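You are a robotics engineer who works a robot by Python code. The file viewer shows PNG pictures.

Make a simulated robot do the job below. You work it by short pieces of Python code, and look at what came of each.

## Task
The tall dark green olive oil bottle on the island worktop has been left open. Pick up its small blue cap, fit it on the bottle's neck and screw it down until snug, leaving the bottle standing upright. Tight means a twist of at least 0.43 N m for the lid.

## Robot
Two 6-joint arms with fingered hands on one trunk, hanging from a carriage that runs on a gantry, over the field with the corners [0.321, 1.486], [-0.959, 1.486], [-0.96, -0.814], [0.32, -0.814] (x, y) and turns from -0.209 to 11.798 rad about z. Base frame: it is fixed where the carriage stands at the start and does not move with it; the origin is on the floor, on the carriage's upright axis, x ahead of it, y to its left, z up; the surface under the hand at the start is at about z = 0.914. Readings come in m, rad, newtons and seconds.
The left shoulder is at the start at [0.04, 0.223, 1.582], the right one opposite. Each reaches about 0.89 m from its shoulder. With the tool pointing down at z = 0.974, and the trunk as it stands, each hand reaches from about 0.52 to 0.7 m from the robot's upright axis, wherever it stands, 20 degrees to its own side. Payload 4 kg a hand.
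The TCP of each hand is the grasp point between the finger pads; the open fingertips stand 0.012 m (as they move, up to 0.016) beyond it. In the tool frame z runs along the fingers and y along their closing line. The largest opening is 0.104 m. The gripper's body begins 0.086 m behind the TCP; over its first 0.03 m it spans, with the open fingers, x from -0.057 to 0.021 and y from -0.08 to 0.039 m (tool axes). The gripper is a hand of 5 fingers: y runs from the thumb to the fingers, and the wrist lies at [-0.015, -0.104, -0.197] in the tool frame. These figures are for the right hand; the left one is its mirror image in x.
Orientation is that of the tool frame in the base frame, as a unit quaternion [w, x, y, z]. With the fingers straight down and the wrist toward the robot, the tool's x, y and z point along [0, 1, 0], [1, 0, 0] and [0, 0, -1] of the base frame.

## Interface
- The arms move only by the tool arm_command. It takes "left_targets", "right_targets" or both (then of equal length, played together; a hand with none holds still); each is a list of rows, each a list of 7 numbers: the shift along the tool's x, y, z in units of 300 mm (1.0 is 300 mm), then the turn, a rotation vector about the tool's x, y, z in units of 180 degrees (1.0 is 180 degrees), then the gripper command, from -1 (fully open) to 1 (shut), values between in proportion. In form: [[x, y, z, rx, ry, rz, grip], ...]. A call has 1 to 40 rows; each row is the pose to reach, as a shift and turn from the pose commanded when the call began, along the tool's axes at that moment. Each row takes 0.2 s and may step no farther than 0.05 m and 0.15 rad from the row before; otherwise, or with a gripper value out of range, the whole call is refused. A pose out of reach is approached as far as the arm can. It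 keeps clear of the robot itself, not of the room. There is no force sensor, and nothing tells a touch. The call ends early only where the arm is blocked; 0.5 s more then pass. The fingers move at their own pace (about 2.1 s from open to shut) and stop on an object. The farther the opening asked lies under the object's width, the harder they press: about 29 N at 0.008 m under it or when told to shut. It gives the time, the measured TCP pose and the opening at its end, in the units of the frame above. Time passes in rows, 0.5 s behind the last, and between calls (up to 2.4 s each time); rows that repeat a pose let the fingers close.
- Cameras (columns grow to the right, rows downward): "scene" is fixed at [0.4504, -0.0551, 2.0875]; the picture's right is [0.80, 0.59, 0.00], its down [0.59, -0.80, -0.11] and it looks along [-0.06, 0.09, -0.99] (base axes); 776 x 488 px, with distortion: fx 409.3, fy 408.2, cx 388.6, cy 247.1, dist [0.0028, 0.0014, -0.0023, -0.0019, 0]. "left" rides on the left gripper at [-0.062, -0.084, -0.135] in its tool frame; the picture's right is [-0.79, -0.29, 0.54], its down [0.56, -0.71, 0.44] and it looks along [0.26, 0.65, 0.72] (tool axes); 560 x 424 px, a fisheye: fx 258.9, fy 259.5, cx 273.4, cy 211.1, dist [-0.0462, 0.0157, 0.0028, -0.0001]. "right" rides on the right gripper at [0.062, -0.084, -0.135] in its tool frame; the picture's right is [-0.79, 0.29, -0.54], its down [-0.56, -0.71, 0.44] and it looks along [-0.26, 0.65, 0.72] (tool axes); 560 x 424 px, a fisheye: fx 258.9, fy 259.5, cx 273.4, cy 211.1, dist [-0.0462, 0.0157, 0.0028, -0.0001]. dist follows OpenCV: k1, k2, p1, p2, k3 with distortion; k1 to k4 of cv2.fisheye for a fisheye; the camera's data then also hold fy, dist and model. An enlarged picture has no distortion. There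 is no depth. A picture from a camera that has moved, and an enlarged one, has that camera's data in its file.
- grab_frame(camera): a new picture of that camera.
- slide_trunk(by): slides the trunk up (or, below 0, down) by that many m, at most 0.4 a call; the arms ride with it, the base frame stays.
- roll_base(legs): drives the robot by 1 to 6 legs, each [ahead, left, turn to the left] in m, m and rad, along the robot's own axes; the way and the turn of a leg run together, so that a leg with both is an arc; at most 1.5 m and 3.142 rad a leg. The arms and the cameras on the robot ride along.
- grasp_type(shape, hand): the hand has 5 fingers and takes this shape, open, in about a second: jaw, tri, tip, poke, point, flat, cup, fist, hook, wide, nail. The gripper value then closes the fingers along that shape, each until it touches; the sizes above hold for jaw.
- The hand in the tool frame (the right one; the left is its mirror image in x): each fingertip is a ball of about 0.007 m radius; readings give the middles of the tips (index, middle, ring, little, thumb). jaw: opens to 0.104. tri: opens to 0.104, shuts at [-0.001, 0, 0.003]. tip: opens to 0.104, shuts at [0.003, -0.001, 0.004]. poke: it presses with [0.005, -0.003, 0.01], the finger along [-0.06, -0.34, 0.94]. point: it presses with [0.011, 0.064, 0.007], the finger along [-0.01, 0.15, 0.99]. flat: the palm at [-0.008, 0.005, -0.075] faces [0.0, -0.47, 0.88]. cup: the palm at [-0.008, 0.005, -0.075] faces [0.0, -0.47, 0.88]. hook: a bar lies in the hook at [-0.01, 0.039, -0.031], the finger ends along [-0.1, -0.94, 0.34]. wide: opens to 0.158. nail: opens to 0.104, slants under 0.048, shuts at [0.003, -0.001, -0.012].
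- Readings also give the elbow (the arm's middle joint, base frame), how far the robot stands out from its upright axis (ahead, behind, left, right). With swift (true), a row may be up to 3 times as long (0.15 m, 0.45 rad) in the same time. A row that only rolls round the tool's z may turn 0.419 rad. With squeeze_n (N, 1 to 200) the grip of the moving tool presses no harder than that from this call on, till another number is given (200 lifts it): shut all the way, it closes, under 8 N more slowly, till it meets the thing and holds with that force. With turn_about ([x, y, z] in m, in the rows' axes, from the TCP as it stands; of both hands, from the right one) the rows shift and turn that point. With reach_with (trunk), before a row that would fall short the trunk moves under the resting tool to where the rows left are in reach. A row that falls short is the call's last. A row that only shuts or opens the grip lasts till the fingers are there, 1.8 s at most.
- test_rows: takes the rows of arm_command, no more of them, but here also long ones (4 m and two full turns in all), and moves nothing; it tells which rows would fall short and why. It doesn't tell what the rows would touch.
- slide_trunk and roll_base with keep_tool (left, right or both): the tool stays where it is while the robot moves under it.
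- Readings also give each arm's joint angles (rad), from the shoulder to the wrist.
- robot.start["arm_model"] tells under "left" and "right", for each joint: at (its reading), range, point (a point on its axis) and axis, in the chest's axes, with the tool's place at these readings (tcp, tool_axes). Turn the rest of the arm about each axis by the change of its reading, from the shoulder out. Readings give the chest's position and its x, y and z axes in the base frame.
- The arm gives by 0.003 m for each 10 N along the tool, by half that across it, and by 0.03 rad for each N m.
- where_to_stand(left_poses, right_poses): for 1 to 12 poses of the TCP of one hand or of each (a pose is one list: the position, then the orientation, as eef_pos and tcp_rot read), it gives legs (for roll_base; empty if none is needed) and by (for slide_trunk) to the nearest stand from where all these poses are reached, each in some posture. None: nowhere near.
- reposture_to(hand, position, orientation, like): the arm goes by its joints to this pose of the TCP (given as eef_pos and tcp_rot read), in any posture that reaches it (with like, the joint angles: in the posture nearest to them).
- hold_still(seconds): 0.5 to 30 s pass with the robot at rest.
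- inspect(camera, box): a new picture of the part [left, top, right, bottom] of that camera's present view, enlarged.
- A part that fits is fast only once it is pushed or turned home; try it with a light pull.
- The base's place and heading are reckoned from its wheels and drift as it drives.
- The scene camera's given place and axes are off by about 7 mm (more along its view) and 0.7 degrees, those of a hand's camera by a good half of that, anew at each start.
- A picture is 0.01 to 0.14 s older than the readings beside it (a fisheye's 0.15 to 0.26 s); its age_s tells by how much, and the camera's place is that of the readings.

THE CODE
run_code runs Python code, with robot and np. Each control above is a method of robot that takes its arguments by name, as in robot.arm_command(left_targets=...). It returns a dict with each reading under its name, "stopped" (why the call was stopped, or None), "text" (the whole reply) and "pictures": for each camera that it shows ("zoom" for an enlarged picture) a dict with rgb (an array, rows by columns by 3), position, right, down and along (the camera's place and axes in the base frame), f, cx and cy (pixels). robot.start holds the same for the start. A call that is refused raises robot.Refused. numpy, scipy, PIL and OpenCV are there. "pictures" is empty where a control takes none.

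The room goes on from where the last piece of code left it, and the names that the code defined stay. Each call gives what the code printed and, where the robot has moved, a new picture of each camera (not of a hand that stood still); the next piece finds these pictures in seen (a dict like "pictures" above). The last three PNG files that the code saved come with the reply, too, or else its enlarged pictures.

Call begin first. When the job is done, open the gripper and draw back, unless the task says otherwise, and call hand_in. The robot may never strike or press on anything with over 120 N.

Request:
begin()

```text
The code runs in /workdir/runs/start0.
time: 0.0
left_eef_pos: [0.6036, 0.152, 1.4935]
left_tcp_rot: [0.0, 0.707, 0.707, 0.0]
left_opening: 0.1036
left_shape: jaw
left_fingertips: [[-0.0106, 0.0576, 0.0031], [0.0094, 0.0584, 0.0046], [0.031, 0.0589, -0.0003], [0.0547, 0.0551, -0.0176], [0.0, -0.0589, 0.002]]
left_joint angles: [1.004, -0.344, 0.0, 1.649, -0.354, -2.004, -0.03]
left_elbow: [0.3319, 0.1091, 1.4333]
right_eef_pos: [0.5418, -0.2915, 1.3634]
right_tcp_rot: [0.0, 0.708, 0.707, 0.0]
right_opening: 0.1036
right_shape: jaw
right_fingertips: [[0.0114, 0.0572, 0.003], [-0.0097, 0.0597, 0.0034], [-0.0313, 0.0588, -0.0003], [-0.0552, 0.0561, -0.018], [-0.0007, -0.0589, 0.0025]]
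right_joint angles: [0.569, 0.089, 0.0, 2.032, 0.096, -1.955, 0.042]
right_elbow: [0.2514, -0.2506, 1.3124]
trunk travel left (down, up): [-0.755, 0.045]
robot x, y, heading: [0.0028, 0.0051, -0.002]
stands out: [0.68, 0.094, 0.294, 0.354]
chest position: [-0.0001, 0.0, 1.5821]
chest axes: [[1.0, 0.0, 0.0], [0.0, 1.0, 0.0], [0.0, 0.0, 1.0]]
at 0 s; pictures: scene, right, left
```

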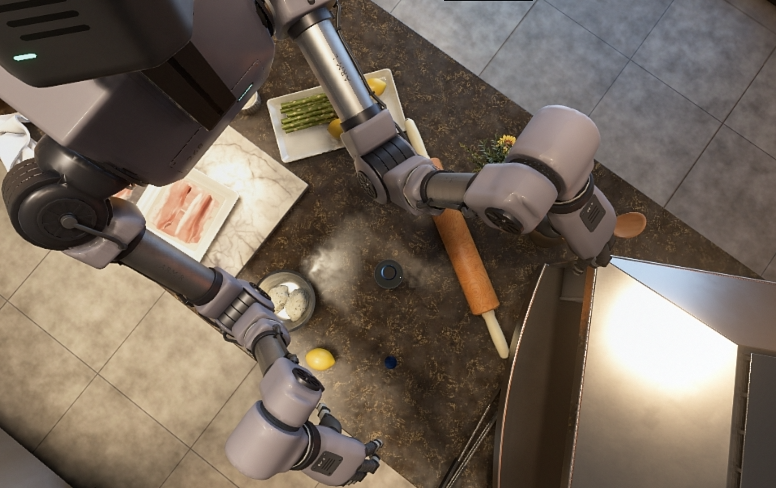

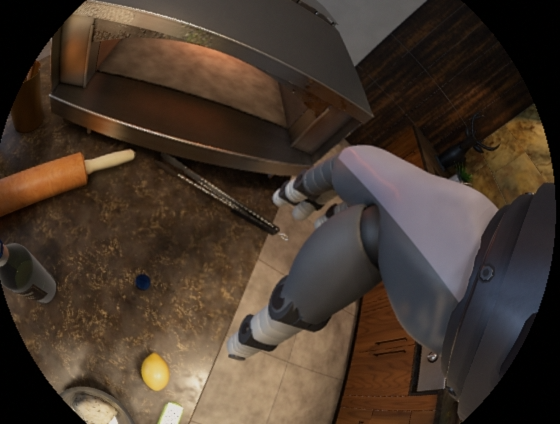

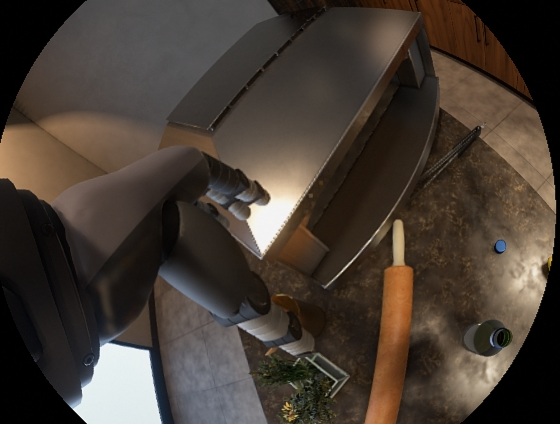

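```python
import json
s=robot.start
print(s.keys())
for k,v in s.items():
    if k not in('pictures','text'): print(k,v)
for c,p in s['pictures'].items():
    print(c,{k:v for k,v in p.items() if k!='rgb'})
z1=robot.inspect(camera='scene',box=[330,240,460,390])
z2=robot.inspect(camera='left',box=[440,300,540,380])
z3=robot.inspect(camera='right',box=[110,255,175,310])
print(z1['text'])
print({k:v for k,v in z1['pictures']['zoom'].items() if k!='rgb'})
```

```text
dict_keys(['stopped', 'text', 'time', 'left_eef_pos', 'left_tcp_rot', 'left_opening', 'left_shape', 'left_fingertips', 'left_joint angles', 'left_elbow', 'right_eef_pos', 'right_tcp_rot', 'right_opening', 'right_shape', 'right_fingertips', 'right_joint angles', 'right_elbow', 'trunk travel left (down, up)', 'robot x, y, heading', 'stands out', 'chest position', 'chest axes', 'pictures', 'arm_model'])
stopped None
time 0.0
left_eef_pos [0.6036, 0.152, 1.4935]
left_tcp_rot [0.0, 0.707, 0.707, 0.0]
left_opening 0.1036
left_shape jaw
left_fingertips [[-0.0106, 0.0576, 0.0031], [0.0094, 0.0584, 0.0046], [0.031, 0.0589, -0.0003], [0.0547, 0.0551, -0.0176], [0.0, -0.0589, 0.002]]
left_joint angles [1.004, -0.344, 0.0, 1.649, -0.354, -2.004, -0.03]
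left_elbow [0.3319, 0.1091, 1.4333]
right_eef_pos [0.5418, -0.2915, 1.3634]
right_tcp_rot [0.0, 0.708, 0.707, 0.0]
right_opening 0.1036
right_shape jaw
right_fingertips [[0.0114, 0.0572, 0.003], [-0.0097, 0.0597, 0.0034], [-0.0313, 0.0588, -0.0003], [-0.0552, 0.0561, -0.018], [-0.0007, -0.0589, 0.0025]]
right_joint angles [0.569, 0.089, 0.0, 2.032, 0.096, -1.955, 0.042]
right_elbow [0.2514, -0.2506, 1.3124]
trunk travel left (down, up) [-0.755, 0.045]
robot x, y, heading [0.0028, 0.0051, -0.002]
stands out [0.68, 0.094, 0.294, 0.354]
chest position [-0.0001, 0.0, 1.5821]
chest axes [[1.0, 0.0, 0.0], [0.0, 1.0, 0.0], [0.0, 0.0, 1.0]]
arm_model {'left': {'at': [1.00391, -0.34348, 0.0, 1.64986, -0.35483, -2.00311, -0.02932], 'range': [[-1.15192, 2.96706], [-0.40143, 2.56563], [0.0, 0.0], [0.03491, 2.51327], [-2.86234, 2.86234], [-2.00713, 2.00713], [-3.00197, 3.00197]], 'point': [[0.04, 0.1523, 0.0], [0.04, 0.223, 0.0], [0.122, 0.1882, -0.0522], [0.3296, 0.1071, -0.1485], [0.4016, 0.0996, -0.0746], [0.4994, 0.1677, 0.1093], [0.5325, 0.1677, 0.0653]], 'axis': [[0.0, -1.0, 0.0], [0.5371, 0.0, 0.8435], [0.0, 0.0, 0.0], [-0.2841, -0.9416, 0.1809], [-0.4727, -0.0266, -0.8808], [0.0234, -0.9996, 0.0176], [-0.6018, 0.0, 0.7986]], 'slides': [False, False, False, False, False, False, False], 'tcp': [0.6038, 0.1527, -0.088], 'tool_axes': [[0.0, 1.0, 0.0], [1.0, 0.0, 0.0], [0.0, 0.0, -1.0]]}, 'right': {'at': [0.5695, 0.08866, 0.0, 2.03226, 0.09529, -1.95407, 0.04259], 'range': [[-1.15192, 2.96706], [-0.40143, 2.56563], [0.0, 0.0], [0.03491, 2.51327], [-2.86234, 2.86234], [-2.00713, 2.00713], [-3.00197, 3.00197]], 'point': [[0.04, -0.1524, 0.0], [0.04, -0.223, 0.0], [0.0954, -0.2321, -0.0866], [0.2503, -0.2535, -0.2723], [0.3271, -0.252, -0.2032], [0.4374, -0.3062, -0.0217], [0.4705, -0.3062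, -0.0656]], 'axis': [[0.0, -1.0, 0.0], [-0.8422, 0.0, -0.5392], [0.0, 0.0, 0.0], [-0.0477, -0.9961, 0.0746], [0.5149, 0.0394, 0.8563], [0.034, -0.9991, 0.0256], [0.6018, 0.0, -0.7986]], 'slides': [False, False, False, False, False, False, False], 'tcp': [0.5418, -0.2912, -0.219], 'tool_axes': [[0.0001, 1.0, 0.0001], [1.0, -0.0001, 0.0], [0.0, 0.0001, -1.0]]}}
scene {'position': array([ 0.4504, -0.0551,  2.0875]), 'right': array([0.8041, 0.5945, 0.    ]), 'down': array([ 0.5909, -0.7993, -0.1088]), 'along': array([-0.0647,  0.0875, -0.9941]), 'f': 409.3, 'cx': 388.6, 'cy': 247.1, 'fy': 408.2, 'dist': array([ 0.0028,  0.0014, -0.0023, -0.0019,  0.    ]), 'model': 'radial', 'age_s': 0.022}
right {'position': array([ 0.4566, -0.2291,  1.499 ]), 'right': array([ 0.2883, -0.789 ,  0.5425]), 'down': array([-0.7059, -0.5579, -0.4365]), 'along': array([ 0.6471, -0.2572, -0.7178]), 'f': 258.9, 'cx': 273.4, 'cy': 211.1, 'fy': 259.5, 'dist': array([-0.0462,  0.0157,  0.0028, -0.0001]), 'model': 'fisheye', 'age_s': 0.221}
left {'position': array([0.5192, 0.091 , 1.6303]), 'right': array([-0.2885, -0.7889, -0.5427]), 'down': array([-0.7057,  0.5582, -0.4362]), 'along': array([ 0.647 ,  0.2572, -0.7178]), 'f': 258.9, 'cx': 273.4, 'cy': 211.1, 'fy': 259.5, 'dist': array([-0.0462,  0.0157,  0.0028, -0.0001]), 'model': 'fisheye', 'age_s': 0.211}
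3.23 times; it has an f, cx and cy of its own
{'position': array([ 0.4504, -0.0551,  2.0875]), 'right': array([0.8041, 0.5945, 0.    ]), 'down': array([ 0.5909, -0.7993, -0.1088]), 'along': array([-0.0647,  0.0875, -0.9941]), 'f': 1322.5, 'cx': 366.8, 'cy': 23.0, 'age_s': 0.022}
at 0 s; pictures: 002_zoom.png, 003_zoom.png, 004_zoom.png
```

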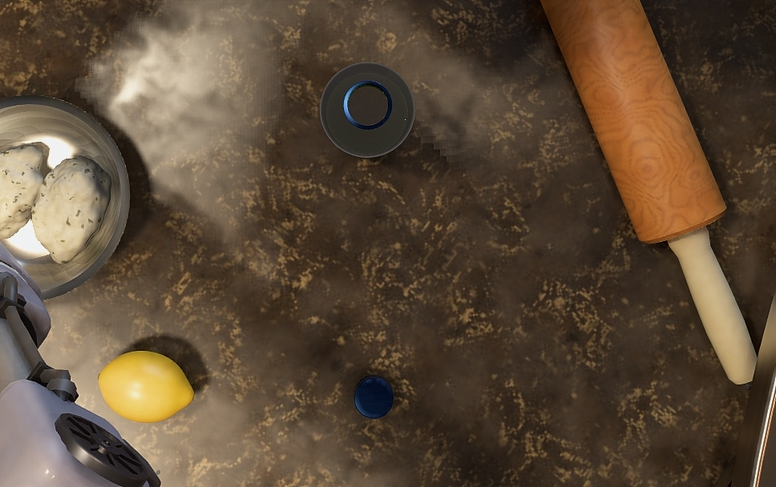

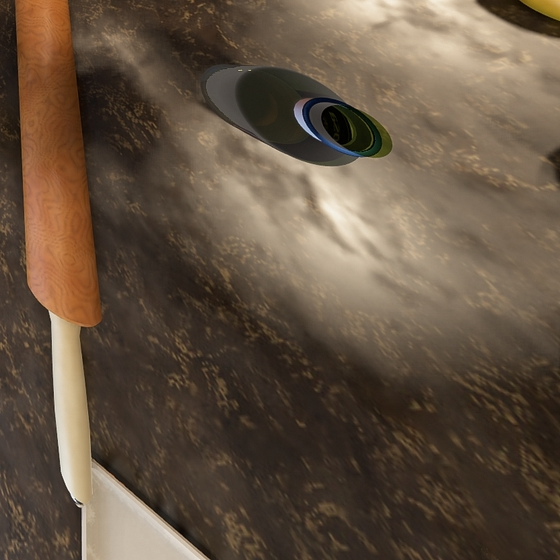

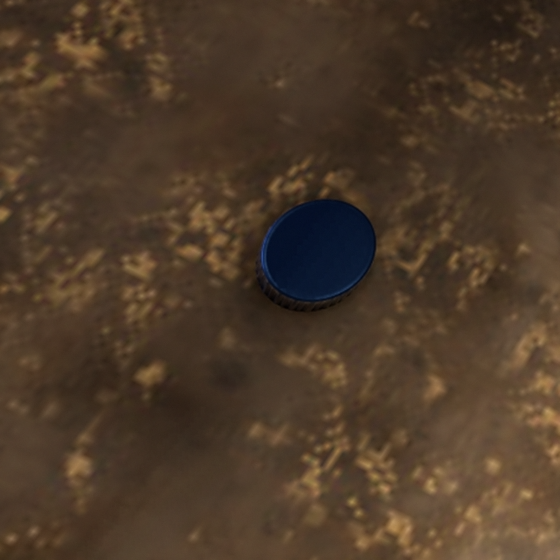

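```python
import cv2
from PIL import Image
from scipy.spatial.transform import Rotation as Rot
np.set_printoptions(precision=4,suppress=True,linewidth=160)
def ray(p,u,v):
    f=p['f'];fy=p.get('fy',f)
    K=np.array([[f,0,p['cx']],[0,fy,p['cy']],[0,0,1.]])
    pt=np.array([[[u,v]]],float)
    if p.get('model')=='fisheye':
        x,y=cv2.fisheye.undistortPoints(pt,K,np.array(p['dist'],float))[0,0]
    elif p.get('model')=='radial':
        x,y=cv2.undistortPoints(pt,K,np.array(p['dist'],float))[0,0]
    else: x,y=(u-p['cx'])/f,(v-p['cy'])/fy
    d=x*np.array(p['right'])+y*np.array(p['down'])+np.array(p['along'])
    return np.array(p['position'],float),d/np.linalg.norm(d)
def proj(p,P):
    P=np.atleast_2d(np.array(P,float))-p['position']
    c=np.stack([P@p['right'],P@p['down'],P@p['along']],1)
    f=p['f'];fy=p.get('fy',f)
    if p.get('model')=='fisheye':
        r=np.hypot(c[:,0],c[:,1]);th=np.arctan2(r,c[:,2]);k=p['dist']
        td=th*(1+k[0]*th**2+k[1]*th**4+k[2]*th**6+k[3]*th**8)
        return np.stack([p['cx']+f*td*c[:,0]/r,p['cy']+fy*td*c[:,1]/r],1)
    if p.get('model')=='radial':
        K=np.array([[f,0,p['cx']],[0,fy,p['cy']],[0,0,1.]])
        return cv2.projectPoints(c,np.zeros(3),np.zeros(3),K,np.array(p['dist'],float))[0][:,0]
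    return np.stack([p['cx']+f*c[:,0]/c[:,2],p['cy']+fy*c[:,1]/c[:,2]],1)
def onz(p,u,v,z):
    o,d=ray(p,u,v);return o+d*(z-o[2])/d[2]
def tri(rs):
    A=np.zeros((3,3));b=np.zeros(3)
    for o,d in rs:
        M=np.eye(3)-np.outer(d,d);A+=M;b+=M@o
    P=np.linalg.solve(A,b)
    return P,[np.linalg.norm(np.cross(P-o,d)) for o,d in rs]
Z1,Z2,Z3=[z['pictures']['zoom'] for z in (z1,z2,z3)]
for Z in (Z2,Z3): print({k:v for k,v in Z.items() if k!='rgb'})
S=s['pictures']
print('cap',tri([ray(Z1,374,397),ray(Z3,318,250),ray(S['left'],500.5,246)]))
print('cap z .93',onz(Z1,374,397,.93),onz(Z3,318,250,.93),onz(S['left'],500.5,246,.93))
print('mouth',tri([ray(Z1,367.5,104.5),ray(Z2,352,130)]))
print('mouth',tri([ray(Z1,367.5,104.5),ray(S['left'],502,338)]))
print('lemon',onz(S['scene'],320,358,.94),'bowl',onz(S['scene'],288,300,.96),'pin',onz(S['scene'],505,355,.94),onz(S['scene'],450,240,.94))
for nm,(u,v),z in [('oven corner',(610,257),1.2),('oven',(545,265),1.0),('oven',(510,350),1.0),('oven',(497,480),1.0),('plant',(497,150),1.05),('tongs',(497,400),.93),('tongs',(445,485),.93)]:
    print(nm,onz(S['scene'],u,v,z))
```

```text
{'position': array([0.5192, 0.091 , 1.6303]), 'right': array([-0.2885, -0.7889, -0.5427]), 'down': array([-0.7057,  0.5582, -0.4362]), 'along': array([ 0.647 ,  0.2572, -0.7178]), 'f': 327.1, 'cx': -141.6, 'cy': -141.6, 'age_s': 0.211}
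{'position': array([ 0.4566, -0.2291,  1.499 ]), 'right': array([ 0.2883, -0.789 ,  0.5425]), 'down': array([-0.7059, -0.5579, -0.4365]), 'along': array([ 0.6471, -0.2572, -0.7178]), 'f': 1418.2, 'cx': 1137.4, 'cy': -192.5, 'age_s': 0.221}
cap (array([ 0.5817, -0.2134,  0.9174]), [np.float64(0.010049060750243954), np.float64(0.005625478602648839), np.float64(0.004934387604571056)])
cap z .93 [ 0.571  -0.2079  0.93  ] [ 0.5835 -0.2171  0.93  ] [ 0.5855 -0.2084  0.93  ]
mouth (array([ 0.427 , -0.0211,  1.1726]), [np.float64(0.0023449198957745925), np.float64(0.002344919895774583)])
mouth (array([ 0.4269, -0.0208,  1.1627]), [np.float64(0.002647014858256988), np.float64(0.0026470148582569183)])
lemon [ 0.4071 -0.3123  0.94  ] bowl [ 0.243  -0.2364  0.96  ] pin [ 0.8108 -0.0045  0.94  ] [0.5033 0.1653 0.94  ]
oven corner [0.7941 0.292  1.2   ]
oven [0.7436 0.2495 1.    ]
oven [0.7952 0.0111 1.    ]
oven [ 0.9526 -0.2734  1.    ]
plant [0.459  0.4108 1.05  ]
tongs [ 0.8654 -0.1165  0.93  ]
tongs [ 0.8799 -0.3806  0.93  ]
at 0 s; pictures: none, as the robot has not moved
```

```python
from scipy.optimize import least_squares
AM=s['arm_model']
def fk(h,q,full=False):
    m=AM[h];R=np.eye(3);t=np.zeros(3);pts=[]
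    for i in range(7):
        p=np.array(m['point'][i]);pts.append(R@p+t)
        a=np.array(m['axis'][i],float)
        if np.linalg.norm(a)<.5: continue
        Ri=Rot.from_rotvec(a/np.linalg.norm(a)*(q[i]-m['at'][i])).as_matrix()
        t=R@(p-Ri@p)+t;R=R@Ri
    P=R@np.array(m['tcp'])+t;T=R@np.array(m['tool_axes']).T
    return (P,T,np.array(pts)) if full else (P,T)
IDX=[0,1,3,4,5,6]
def ik(h,P,T,q0):
    m=AM[h];rg=np.array(m['range'])[IDX]
    def f(x):
        q=np.zeros(7);q[IDX]=x;p,t=fk(h,q)
        return np.r_[p-P,0.3*Rot.from_matrix(t@T.T).as_rotvec()]
    x0=np.clip(np.array(q0)[IDX],rg[:,0]+1e-3,rg[:,1]-1e-3)
    r=least_squares(f,x0,bounds=(rg[:,0],rg[:,1]),max_nfev=40)
    q=np.zeros(7);q[IDX]=r.x
    return q,np.linalg.norm(r.fun)
def Rz(a): return Rot.from_euler('z',a,degrees=True).as_matrix()
DOWN=np.array([[0,1,0],[1,0,0],[0,0,-1.]])
def q2R(q): return Rot.from_quat([q[1],q[2],q[3],q[0]]).as_matrix()
def R2q(R):
    x,y,z,w=Rot.from_matrix(R).as_quat();return [float(w),float(x),float(y),float(z)]
import time
t0=time.time()
for dx in (0.43,0.53,0.6):
  for cz in (1.58,1.45,1.35):
    P=np.array([dx,-0.02,1.175-cz]);out=[]
    qc,e=ik('right',P,Rz(30)@DOWN,AM['right']['at'])
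    for sg in(1,-1):
        q=qc;last=None
        for a in range(30,30+sg*200,sg*10):
            q,e=ik('right',P,Rz(a)@DOWN,q)
            if e>1e-3: break
            last=(a,q.round(2))
        out.append(last)
    print(dx,cz,out)
print(time.time()-t0)
```

```text
0.43 1.58 [None, None]
0.43 1.45 [None, None]
0.43 1.35 [None, None]
0.53 1.58 [None, None]
0.53 1.45 [None, None]
0.53 1.35 [None, None]
0.6 1.58 [None, None]
0.6 1.45 [None, None]
0.6 1.35 [None, None]
1.3500852584838867
at 0 s; pictures: none, as the robot has not moved
```

```python
print(fk('right',AM['right']['at'],True))
print(ik('right',np.array([0.55,-0.25,-0.3]),DOWN,AM['right']['at']))
rng=np.random.default_rng(0)
def ikall(h,P,T,n=8):
    rg=np.array(AM[h]['range']);sol=[];best=9
    for i in range(n):
        q0=AM[h]['at'] if i==0 else rng.uniform(rg[:,0],rg[:,1])
        q,e=ik(h,P,T,q0);best=min(best,e)
        if e<1e-3 and not any(np.abs(q-x).max()<.05 for x in sol): sol.append(q)
    return sol,best
for a in range(-90,181,30):
    so,b=ikall('right',np.array([0.43,-0.02,1.175-1.45]),Rz(a)@DOWN)
    print(a,round(b,4),[x.round(2) for x in so])
```

```text
(array([ 0.5418, -0.2912, -0.219 ]), array([[ 0.0001,  1.    ,  0.    ],
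       [ 1.    , -0.0001,  0.0001],
       [ 0.0001,  0.    , -1.    ]]), array([[ 0.04  , -0.1524,  0.    ],
       [ 0.04  , -0.223 ,  0.    ],
       [ 0.0954, -0.2321, -0.0866],
       [ 0.2503, -0.2535, -0.2723],
       [ 0.3271, -0.252 , -0.2032],
       [ 0.4374, -0.3062, -0.0217],
       [ 0.4705, -0.3062, -0.0656]]))
(array([ 0.4238, -0.0789,  0.    ,  1.9402, -0.0778, -1.717 , -0.0288]), np.float64(7.463151210759357e-12))
-90 0.1604 []
-60 0.1355 []
-30 0.1266 []
0 0.1066 []
30 0.0439 []
60 0.0007 [array([ 0.33, -0.23,  0.  ,  2.06, -2.79,  2.01,  2.34])]
90 0.0352 []
120 0.0975 []
150 0.1119 []
180 0.1677 []
at 0 s; pictures: none, as the robot has not moved
```

```python
def fkv(h,Q):
    m=AM[h];n=len(Q);R=np.tile(np.eye(3),(n,1,1));t=np.zeros((n,3));ps=[];ax=[]
    for i in IDX:
        p=np.array(m['point'][i]);a=np.array(m['axis'][i],float);a/=np.linalg.norm(a)
        ps.append(R@p+t);ax.append(R@a)
        K=np.array([[0,-a[2],a[1]],[a[2],0,-a[0]],[-a[1],a[0],0]]);d=(Q[:,i]-m['at'][i])[:,None,None]
        Ri=np.eye(3)+np.sin(d)*K+(1-np.cos(d))*(K@K)
        t=np.einsum('nij,nj->ni',R,p-Ri@p)+t;R=R@Ri
    P=R@np.array(m['tcp'])+t;T=R@np.array(m['tool_axes']).T
    return P,T,np.stack(ps,1),np.stack(ax,1)
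def ikv(h,P,T,Q0,it=25,mar=0.03):
    rg=np.array(AM[h]['range']);Q=Q0.copy();lo=rg[IDX,0]+mar;hi=rg[IDX,1]-mar
    for k in range(it+1):
        p,t,ps,ax=fkv(h,Q)
        e=np.c_[P-p,0.3*Rot.from_matrix(T@t.transpose(0,2,1)).as_rotvec()]
        if k==it: break
        J=np.concatenate([np.cross(ax,p[:,None]-ps),0.3*ax],2).transpose(0,2,1)
        dq=np.linalg.solve(J.transpose(0,2,1)@J+1e-4*np.eye(6),np.einsum('nij,ni->nj',J,e)[...,None])[...,0]
        dq*=np.minimum(1,0.5/(np.abs(dq).max(1,keepdims=True)+1e-9))
        Q[:,IDX]=np.clip(Q[:,IDX]+dq,lo,hi)
    return Q,np.linalg.norm(e,axis=1)
t0=time.time()
xs=np.arange(0.3,0.71,0.05);ys=np.arange(-0.4,0.11,0.1);zs=[-0.45,-0.4,-0.35,-0.3,-0.2];ya=np.arange(-90,121,10)
G=np.array([(x,y,z,a) for z in zs for y in ys for x in xs for a in ya])
T=Rot.from_euler('z',G[:,3:4],degrees=True).as_matrix()@DOWN
Q,e=ikv('right',G[:,:3],T,np.tile(AM['right']['at'],(len(G),1)))
ok=(e<1e-3).reshape(len(zs),len(ys),len(xs),len(ya))
print('x',xs)
for i,z in enumerate(zs):
    print('z',z)
    for j,y in enumerate(ys):
        print('%5.2f'%y,' '.join(('%4d:%-4d'%(ya[ok[i,j,k]].min(),ya[ok[i,j,k]].max())+('*' if (np.diff(ya[ok[i,j,k]])>10).any() else ' ')) if ok[i,j,k].any() else '    -     ' for k in range(len(xs))))
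print(time.time()-t0)
```

```text
x [0.3  0.35 0.4  0.45 0.5  0.55 0.6  0.65 0.7 ]
z -0.45
-0.40  -90:120 *  -90:110    -90:110    -90:100    -90:100    -90:100    -90:70     -90:50     -60:20   
-0.30  -90:110    -90:110    -90:100    -90:100    -90:100    -90:120    -90:90     -90:70     -60:40   
-0.20   10:90      10:90       0:90     -10:90     -20:100    -90:110    -90:110    -80:80     -60:50   
-0.10     -        70:80      60:80      50:90      40:100     30:120     10:110    -10:80     -40:50   
-0.00     -          -          -          -          -        80:120     60:100     50:70      30:40   
 0.10     -          -          -          -          -          -          -          -          -     
z -0.4
-0.40  -90:120 *  -90:110 *  -90:100    -90:100    -90:90     -90:120 *  -90:80     -90:60     -70:30   
-0.30  -50:120 *  -90:110    -90:100    -90:90     -90:90     -90:90     -90:110    -90:80     -70:50   
-0.20   70:90      20:80      10:80       0:80     -10:80     -90:90  *  -90:120    -90:90     -70:60   
-0.10     -          -        70:70      60:70      50:80      30:100     20:120      0:90     -30:60   
-0.00     -          -          -          -          -        90:120     70:110     50:80      40:50   
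 0.10     -          -          -          -          -          -          -          -          -     
z -0.35
-0.40  -70:120 *  -70:120 *  -80:100 *  -80:90     -90:90     -90:80     -90:90     -90:60     -80:40   
-0.30   90:120    -90:110 *  -90:100    -90:90     -90:80     -90:80     -90:120 *  -90:80     -80:60   
-0.20     -        60:80      10:70       0:70     -10:70     -20:80     -90:90     -90:90     -70:70   
-0.10     -          -          -        60:60      50:70      40:80      30:110     10:100    -10:70   
-0.00     -          -          -          -          -          -        80:120     60:90      40:60   
 0.10     -          -          -          -          -          -          -          -          -     
z -0.3
-0.40  120:120    100:120    -50:100 *  -60:90     -80:80     -90:80     -90:80     -90:70     -90:40   
-0.30  100:120    -80:110 *  -80:100 *  -80:90     -80:80     -90:70     -90:80     -90:90     -90:60   
-0.20     -        80:80      20:20      10:40       0:60     -20:70     -90:80     -90:100    -80:70   
-0.10     -          -          -          -        50:50      40:60      30:80      10:100    -10:70   
-0.00     -          -          -          -          -          -        80:120     60:100     50:70   
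 0.10     -          -          -          -          -          -          -          -          -     
z -0.2
-0.40     -       100:110     80:100    -20:80  *  -20:70     -50:60     -80:60     -90:70     -90:50   
-0.30  110:120     80:110     50:90      20:80      30:60     -60:50  *  -70:60     -90:70     -90:70   
-0.20     -          -          -          -          -       -10:0      -40:40     -80:70     -80:80   
-0.10     -          -          -          -          -          -        30:50      20:110 *    0:80   
-0.00     -          -          -          -          -          -          -        70:100     50:70   
 0.10     -          -          -          -          -          -          -          -          -     
2.8301098346710205
at 0 s; pictures: none, as the robot has not moved
```

```python
def SIDE(az,pitch=0):
    z=np.array([np.cos(np.radians(az)),np.sin(np.radians(az)),0]);x=np.array([0,0,-1.]);y=np.cross(z,x)
    return np.stack([x,y,z],1)@Rot.from_euler('y',pitch,degrees=True).as_matrix()
xs=np.arange(0.45,0.71,0.05);ys=np.array([-0.25,-0.2,-0.15,-0.1]);azs=np.arange(-140,1,10)
seeds=[np.array(x,float) for x in ([0.5,0,0,1,0,0,0],[0.5,0,0,1,1.5,-.7,-1.5],[0.5,0,0,1,-1.5,.7,1.5],[0.5,0,0,1,0,.8,1.5],[0.5,0,0,1,0,.8,-1.5],[0.5,0,0,1,-1.5,-.7,0],[0.5,0,0,1,1.5,.7,0])]
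t0=time.time()
for pitch in (0,20):
  for cz in (1.5,1.45,1.4,1.35):
    G=np.array([(x,y,1.03-cz,a) for y in ys for x in xs for a in azs])
    T=np.array([SIDE(a,pitch) for a in G[:,3]])
    ok=np.zeros(len(G),bool)
    for sd in seeds:
        Q,e=ikv('left',G[:,:3],T,np.tile(sd,(len(G),1)));ok|=e<1e-3
    ok=ok.reshape(len(ys),len(xs),len(azs))
    print('pitch',pitch,'cz',cz,xs)
    for j,y in enumerate(ys):
        print('%5.2f'%y,' '.join(('%4d:%-4d'%(azs[ok[j,k]].min(),azs[ok[j,k]].max())) if ok[j,k].any() else '    -    ' for k in range(len(xs))))
print(time.time()-t0)
```

```text
pitch 0 cz 1.5 [0.45 0.5  0.55 0.6  0.65 0.7 ]
-0.25     -         -         -         -         -         -    
-0.20 -110:-110 -100:-100  -80:-80      -         -         -    
-0.15 -120:-90  -110:-80   -90:-60   -70:-60      -         -    
-0.10 -120:-80  -110:-60  -100:-50   -80:-60      -         -    
pitch 0 cz 1.45 [0.45 0.5  0.55 0.6  0.65 0.7 ]
-0.25     -         -         -         -         -         -    
-0.20 -130:-110 -110:-110 -100:-100     -         -         -    
-0.15 -130:-100 -120:-90  -110:-90   -90:-80   -70:-60      -    
-0.10 -140:-90  -120:-80  -110:-80  -100:-50   -80:-60      -    
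pitch 0 cz 1.4 [0.45 0.5  0.55 0.6  0.65 0.7 ]
-0.25     -         -         -         -         -         -    
-0.20 -140:-120 -130:-110 -110:-110 -100:-100     -         -    
-0.15 -140:-100 -130:-100 -120:-90  -100:-90   -90:-80   -70:-60 
-0.10 -140:-90  -130:-80  -120:-80  -110:-80   -90:-70   -80:-60 
pitch 0 cz 1.35 [0.45 0.5  0.55 0.6  0.65 0.7 ]
-0.25     -         -         -         -         -         -    
-0.20 -140:-130 -130:-120 -120:-110 -110:-100     -      -80:-80 
-0.15 -140:-110 -140:-100 -130:-100 -110:-90  -100:-90   -80:-80 
-0.10 -140:-90  -140:-90  -130:-80  -120:-80  -100:-80   -90:-70 
pitch 20 cz 1.5 [0.45 0.5  0.55 0.6  0.65 0.7 ]
-0.25     -         -         -         -         -         -    
-0.20 -130:-110 -110:-110 -110:-100     -         -         -    
-0.15 -140:-100 -120:-90  -110:-90  -100:-90   -80:-80      -    
-0.10 -140:-80  -130:-80  -110:-80  -100:-70   -90:-50   -60:-60 
pitch 20 cz 1.45 [0.45 0.5  0.55 0.6  0.65 0.7 ]
-0.25     -         -         -         -         -         -    
-0.20 -140:-120 -120:-110 -120:-100 -100:-100     -         -    
-0.15 -140:-100 -130:-90  -120:-90  -110:-80   -90:-80      -    
-0.10 -140:-90  -140:-80  -120:-80  -110:-70  -100:-70   -80:-50 
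pitch 20 cz 1.4 [0.45 0.5  0.55 0.6  0.65 0.7 ]
-0.25     -         -         -         -         -         -    
-0.20 -140:-130 -130:-120 -120:-110 -110:-100     -         -    
-0.15 -140:-110 -140:-110 -130:-100 -120:-90  -100:-80   -90:-80 
-0.10 -140:-110 -140:-110 -130:-100 -120:-100 -110:-90   -90:-70 
pitch 20 cz 1.35 [0.45 0.5  0.55 0.6  0.65 0.7 ]
-0.25     -         -         -         -         -         -    
-0.20 -140:-140 -140:-120 -130:-120 -110:-110 -100:-100     -    
-0.15 -140:-130 -140:-130 -130:-120 -120:-110 -110:-100  -90:-90 
-0.10 -140:-130 -140:-120 -140:-110 -130:-100 -110:-90  -100:-90 
7.34658145904541
at 0 s; pictures: none, as the robot has not moved
```

```python
st={k:v for k,v in s.items()}
grip={'left':-1.,'right':-1.}
def upd(r):
    for k,v in r.items():
        if k not in('pictures',): st[k]=v
    if r.get('stopped'): print('STOPPED:',r['stopped'])
    return r
def pose(h): return np.array(st[h+'_eef_pos'],float),q2R(st[h+'_tcp_rot'])
def rows_to(h,P=None,R=None,g=None,step=0.03,astep=0.1,hold=0,n=None):
    P0,R0=pose(h)
    d=np.zeros(3) if P is None else R0.T@(np.array(P)-P0)
    rv=np.zeros(3) if R is None else Rot.from_matrix(R0.T@R).as_rotvec()
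    if g is None: g=grip[h]
    if n is None: n=int(max(1,np.ceil(np.linalg.norm(d)/step),np.ceil(np.linalg.norm(rv)/astep)))
    rows=[[*map(float,d*(i/n)/0.3),*map(float,rv*(i/n)/np.pi),float(g)] for i in range(1,n+1)]
    return rows+[rows[-1]]*hold
def show(h):
    P,R=pose(h);print(h,'P',P,'z',R[:,2].round(3),'y',R[:,1].round(3),'open',st[h+'_opening'],'q',st[h+'_joint angles'],'t',st['time'])
def move(h,P=None,R=None,g=None,step=0.03,astep=0.1,hold=0,quiet=False,**kw):
    rows=rows_to(h,P,R,g,step,astep,hold)
    if g is not None: grip[h]=g
    r=upd(robot.arm_command(**{h+'_targets':rows},**kw))
    if not quiet: show(h)
    return r
def test(h,P=None,R=None):
    print(robot.test_rows(**{h+'_targets':rows_to(h,P,R)})['text'])
r=upd(robot.grasp_type(shape='tri',hand='right'))
print(r['text'])
for g in (-0.4,0,0.2,0.35,0.5):
    r=move('right',g=g,quiet=True);print(g,st['right_opening'],st['right_fingertips'])
r=move('right',g=-0.4,quiet=True)
print(r['text'])
```

```text
time: 0.9
left_eef_pos: [0.6036, 0.152, 1.4935]
left_tcp_rot: [0.0, 0.707, 0.707, 0.0]
left_opening: 0.1036
left_shape: jaw
left_fingertips: [[-0.0106, 0.0576, 0.0031], [0.0094, 0.0584, 0.0046], [0.031, 0.0589, -0.0003], [0.0547, 0.0551, -0.0176], [0.0, -0.0589, 0.002]]
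left_joint angles: [1.004, -0.344, 0.0, 1.649, -0.354, -2.004, -0.03]
left_elbow: [0.3319, 0.1091, 1.4333]
right_eef_pos: [0.5418, -0.2916, 1.3635]
right_tcp_rot: [0.0, 0.708, 0.707, 0.0]
right_opening: 0.1038
right_shape: tri
right_fingertips: [[0.0114, 0.0572, 0.003], [-0.0097, 0.0597, 0.0034], [-0.0265, -0.007, -0.0519], [-0.0417, -0.0099, -0.0561], [-0.0007, -0.0589, 0.0025]]
right_joint angles: [0.569, 0.089, 0.0, 2.033, 0.094, -1.955, 0.042]
right_elbow: [0.2514, -0.2506, 1.3124]
trunk travel left (down, up): [-0.755, 0.045]
robot x, y, heading: [0.0028, 0.0051, -0.002]
stands out: [0.68, 0.094, 0.294, 0.353]
chest position: [-0.0001, 0.0, 1.5821]
chest axes: [[1.0, 0.0, 0.0], [0.0, 1.0, 0.0], [0.0, 0.0, 1.0]]
-0.4 0.0747 [[0.0089, 0.0424, 0.0043], [-0.0099, 0.0442, 0.0037], [-0.0254, -0.0069, -0.0554], [-0.0422, -0.0092, -0.0619], [0.0005, -0.0443, 0.0034]]
0 0.0516 [[0.0084, 0.0329, 0.0037], [-0.0104, 0.033, 0.0039], [-0.0254, -0.0069, -0.0554], [-0.0422, -0.0092, -0.0619], [-0.0006, -0.0338, 0.0025]]
0.2 0.0423 [[0.0083, 0.0285, 0.0035], [-0.0097, 0.0286, 0.0033], [-0.0254, -0.0069, -0.0554], [-0.0422, -0.0092, -0.0619], [0.0007, -0.0285, 0.0027]]
0.35 0.0302 [[0.0078, 0.0226, 0.0035], [-0.0097, 0.0224, 0.004], [-0.0254, -0.0069, -0.0554], [-0.0422, -0.0092, -0.0619], [0.0003, -0.0232, 0.0026]]
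0.5 0.0239 [[0.0072, 0.02, 0.0041], [-0.0101, 0.018, 0.0033], [-0.0259, -0.0063, -0.0559], [-0.0422, -0.0092, -0.0619], [0.0003, -0.02, 0.0034]]
time: 8.2
left_eef_pos: [0.6036, 0.152, 1.4935]
left_tcp_rot: [0.0, 0.707, 0.707, 0.0]
left_opening: 0.1036
left_shape: jaw
left_fingertips: [[-0.0106, 0.0576, 0.0031], [0.0094, 0.0584, 0.0046], [0.031, 0.0589, -0.0003], [0.0547, 0.0551, -0.0176], [0.0, -0.0589, 0.002]]
left_joint angles: [1.004, -0.344, 0.0, 1.649, -0.354, -2.004, -0.03]
left_elbow: [0.3319, 0.1091, 1.4333]
right_eef_pos: [0.5418, -0.2915, 1.3634]
right_tcp_rot: [0.0, 0.708, 0.707, 0.0]
right_opening: 0.0743
right_shape: tri
right_fingertips: [[0.0103, 0.0437, 0.0037], [-0.0095, 0.0441, 0.0038], [-0.026, -0.0069, -0.055], [-0.0422, -0.0092, -0.0619], [-0.0009, -0.0449, 0.0037]]
right_joint angles: [0.569, 0.089, 0.0, 2.032, 0.096, -1.955, 0.042]
right_elbow: [0.2514, -0.2506, 1.3124]
right joints allow a turn about the tool's z of: [1.222, -1.047]
trunk travel left (down, up): [-0.755, 0.045]
robot x, y, heading: [0.0028, 0.0051, -0.002]
stands out: [0.68, 0.094, 0.294, 0.353]
chest position: [-0.0001, 0.0, 1.5821]
chest axes: [[1.0, 0.0, 0.0], [0.0, 1.0, 0.0], [0.0, 0.0, 1.0]]
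at 8 s; pictures: scene, right
```

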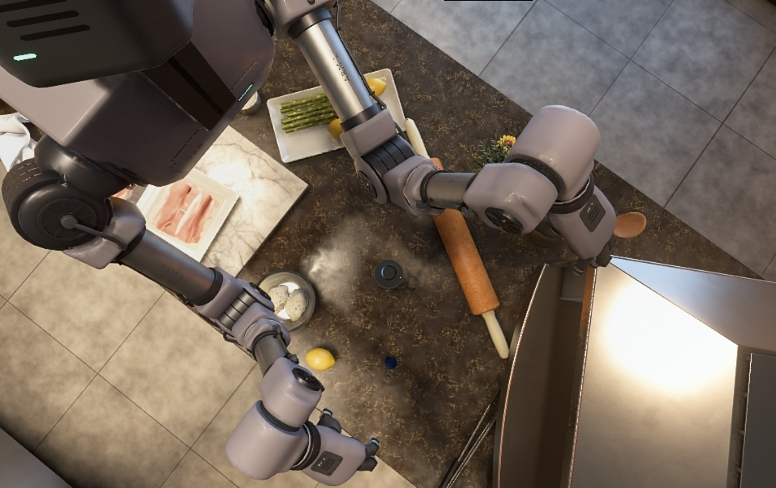

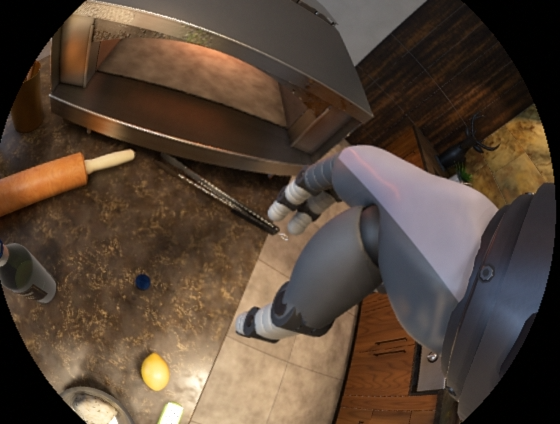

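```python
sc=seen['scene']
for uv in [(165,182),(195,165),(250,92),(268,65),(215,130)]:
    o,d=ray(sc,*uv)
    print(uv,[ (o+d*(x-o[0])/d[0]).round(3) for x in (0.05,0.09,0.13)])
zz=robot.inspect(camera='scene',box=[60,0,330,220])
views=[]
def snap(h,tag=None):
    r=robot.grab_frame(camera=h)
    p=r['pictures'][h];P,R=pose(h)
    p['tcp']=P;p['R']=R;p['hand']=h;p['tag']=tag
    views.append(p);return p
p=snap('right');print({k:v for k,v in p.items() if k!='rgb'})
for P,a in [((0.57,-0.27,1.22),0),((0.58,-0.26,1.15),-30),((0.58,-0.26,1.15),30),((0.58,-0.215,1.05),0),((0.58,-0.215,0.93),0)]:
    test('right',P,Rz(a)@DOWN)
```

```text
(165, 182) [array([ 0.05 , -0.129,  1.43 ]), array([ 0.09 , -0.121,  1.496]), array([ 0.13 , -0.114,  1.562])]
(195, 165) [array([ 0.05 , -0.078,  1.394]), array([ 0.09 , -0.076,  1.463]), array([ 0.13 , -0.074,  1.533])]
(250, 92) [array([0.05 , 0.081, 1.405]), array([0.09 , 0.067, 1.473]), array([0.13 , 0.053, 1.541])]
(268, 65) [array([0.05 , 0.136, 1.414]), array([0.09 , 0.117, 1.481]), array([0.13 , 0.098, 1.549])]
(215, 130) [array([ 0.05 , -0.01 ,  1.414]), array([ 0.09 , -0.014,  1.481]), array([ 0.13 , -0.019,  1.549])]
{'position': array([ 0.4566, -0.2291,  1.499 ]), 'right': array([ 0.2883, -0.789 ,  0.5425]), 'down': array([-0.7059, -0.5579, -0.4365]), 'along': array([ 0.6471, -0.2572, -0.7178]), 'f': 258.9, 'cx': 273.4, 'cy': 211.1, 'fy': 259.5, 'dist': array([-0.0462,  0.0157,  0.0028, -0.0001]), 'model': 'fisheye', 'age_s': 0.201, 'tcp': array([ 0.5418, -0.2915,  1.3634]), 'R': array([[ 0.0014,  1.    ,  0.    ],
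       [ 1.    , -0.0014,  0.    ],
       [ 0.    ,  0.    , -1.    ]]), 'hand': 'right', 'tag': None}
every row is in reach
right fingertips at the last pose, as now bent (base frame): [[0.614, -0.26, 1.216], [0.614, -0.28, 1.216], [0.563, -0.296, 1.275], [0.56, -0.312, 1.282], [0.525, -0.271, 1.217]]
every row is in reach
right fingertips at the last pose, as now bent (base frame): [[0.623, -0.273, 1.146], [0.613, -0.29, 1.146], [0.561, -0.279, 1.205], [0.55, -0.291, 1.212], [0.541, -0.238, 1.147]]
every row is in reach
right fingertips at the last pose, as now bent (base frame): [[0.613, -0.229, 1.146], [0.623, -0.246, 1.146], [0.587, -0.286, 1.205], [0.592, -0.301, 1.212], [0.542, -0.283, 1.147]]
every row is in reach
right fingertips at the last pose, as now bent (base frame): [[0.624, -0.205, 1.046], [0.624, -0.225, 1.046], [0.573, -0.241, 1.105], [0.57, -0.257, 1.112], [0.535, -0.216, 1.047]]
every row is in reach
right fingertips at the last pose, as now bent (base frame): [[0.624, -0.205, 0.926], [0.624, -0.225, 0.926], [0.573, -0.241, 0.985], [0.57, -0.257, 0.992], [0.535, -0.216, 0.927]]
at 8 s; pictures: scene, 013_zoom.png
```

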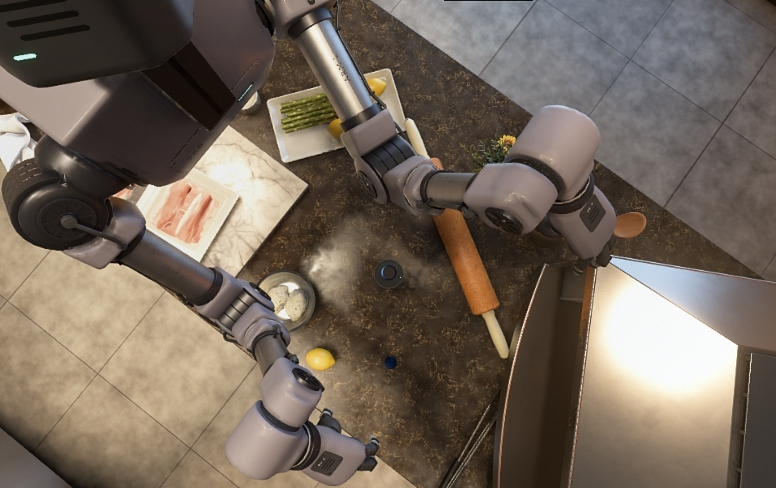

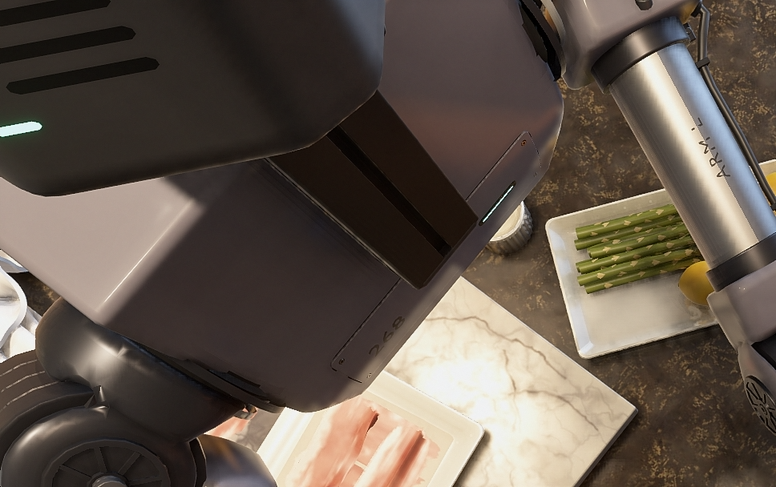

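```python
def zoom_at(h,P,half=30,tag=None,ref=None):
    p=ref if ref is not None else robot.grab_frame(camera=h)['pictures'][h]
    u,v=proj(p,P)[0];H,W=p['rgb'].shape[:2]
    u=min(max(u,half),W-half);v=min(max(v,half),H-half)
    z=robot.inspect(camera=h,box=[int(u-half),int(v-half),int(u+half),int(v+half)])['pictures']['zoom']
    if h!='scene':
        z['tcp'],z['R']=pose(h)
    z['hand']=h;z['tag']=tag
    return z
cap0=np.array([0.583,-0.213,0.93])
capz=[]
def tile(ims,name,cols=3,sz=None):
    ims=[i if sz is None else cv2.resize(i,sz,interpolation=cv2.INTER_AREA) for i in ims]
    while len(ims)%cols: ims.append(np.zeros_like(ims[0]))
    Image.fromarray(np.vstack([np.hstack(ims[i:i+cols]) for i in range(0,len(ims),cols)])).save(name)
for P,a in [((0.57,-0.27,1.22),0),((0.60,-0.28,1.15),-35),((0.56,-0.27,1.12),45),((0.60,-0.24,1.06),70),((0.58,-0.215,1.03),0)]:
    move('right',P,Rz(a)@DOWN,hold=2)
    p=snap('right');capz.append(zoom_at('right',cap0,45,ref=p))
tile([v['rgb'] for v in views],'a.png')
tile([v['rgb'] for v in capz],'b.png')
```

```text
right P [ 0.5708 -0.267   1.2209] z [ 0.  0. -1.] y [ 1.    -0.001  0.   ] open 0.0747 q [0.368, -0.009, 0.0, 1.787, -0.009, -1.51, -0.002] t 10.0
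right P [ 0.5987 -0.2826  1.149 ] z [ 0.004  0.002 -1.   ] y [ 0.822 -0.57   0.002] open 0.0747 q [0.401, -0.106, 0.0, 1.408, -0.475, -1.281, 0.634] t 11.9
right P [ 0.5597 -0.2697  1.1193] z [-0.006 -0.004 -1.   ] y [ 0.706  0.708 -0.007] open 0.0747 q [0.361, 0.19, 0.0, 1.522, 0.635, -1.421, -0.759] t 15.2
right P [ 0.5998 -0.2404  1.0606] z [ 0.002  0.002 -1.   ] y [0.347 0.938 0.002] open 0.0747 q [0.67, 0.126, 0.0, 0.871, 0.731, -1.388, -1.368] t 16.8
right P [ 0.5807 -0.2158  1.0303] z [ 0.003  0.006 -1.   ] y [1.    0.003 0.003] open 0.0747 q [0.286, -0.117, 0.0, 1.258, -0.134, -0.899, 0.044] t 19.8
at 20 s; pictures: scene, right, a.png, b.png
```

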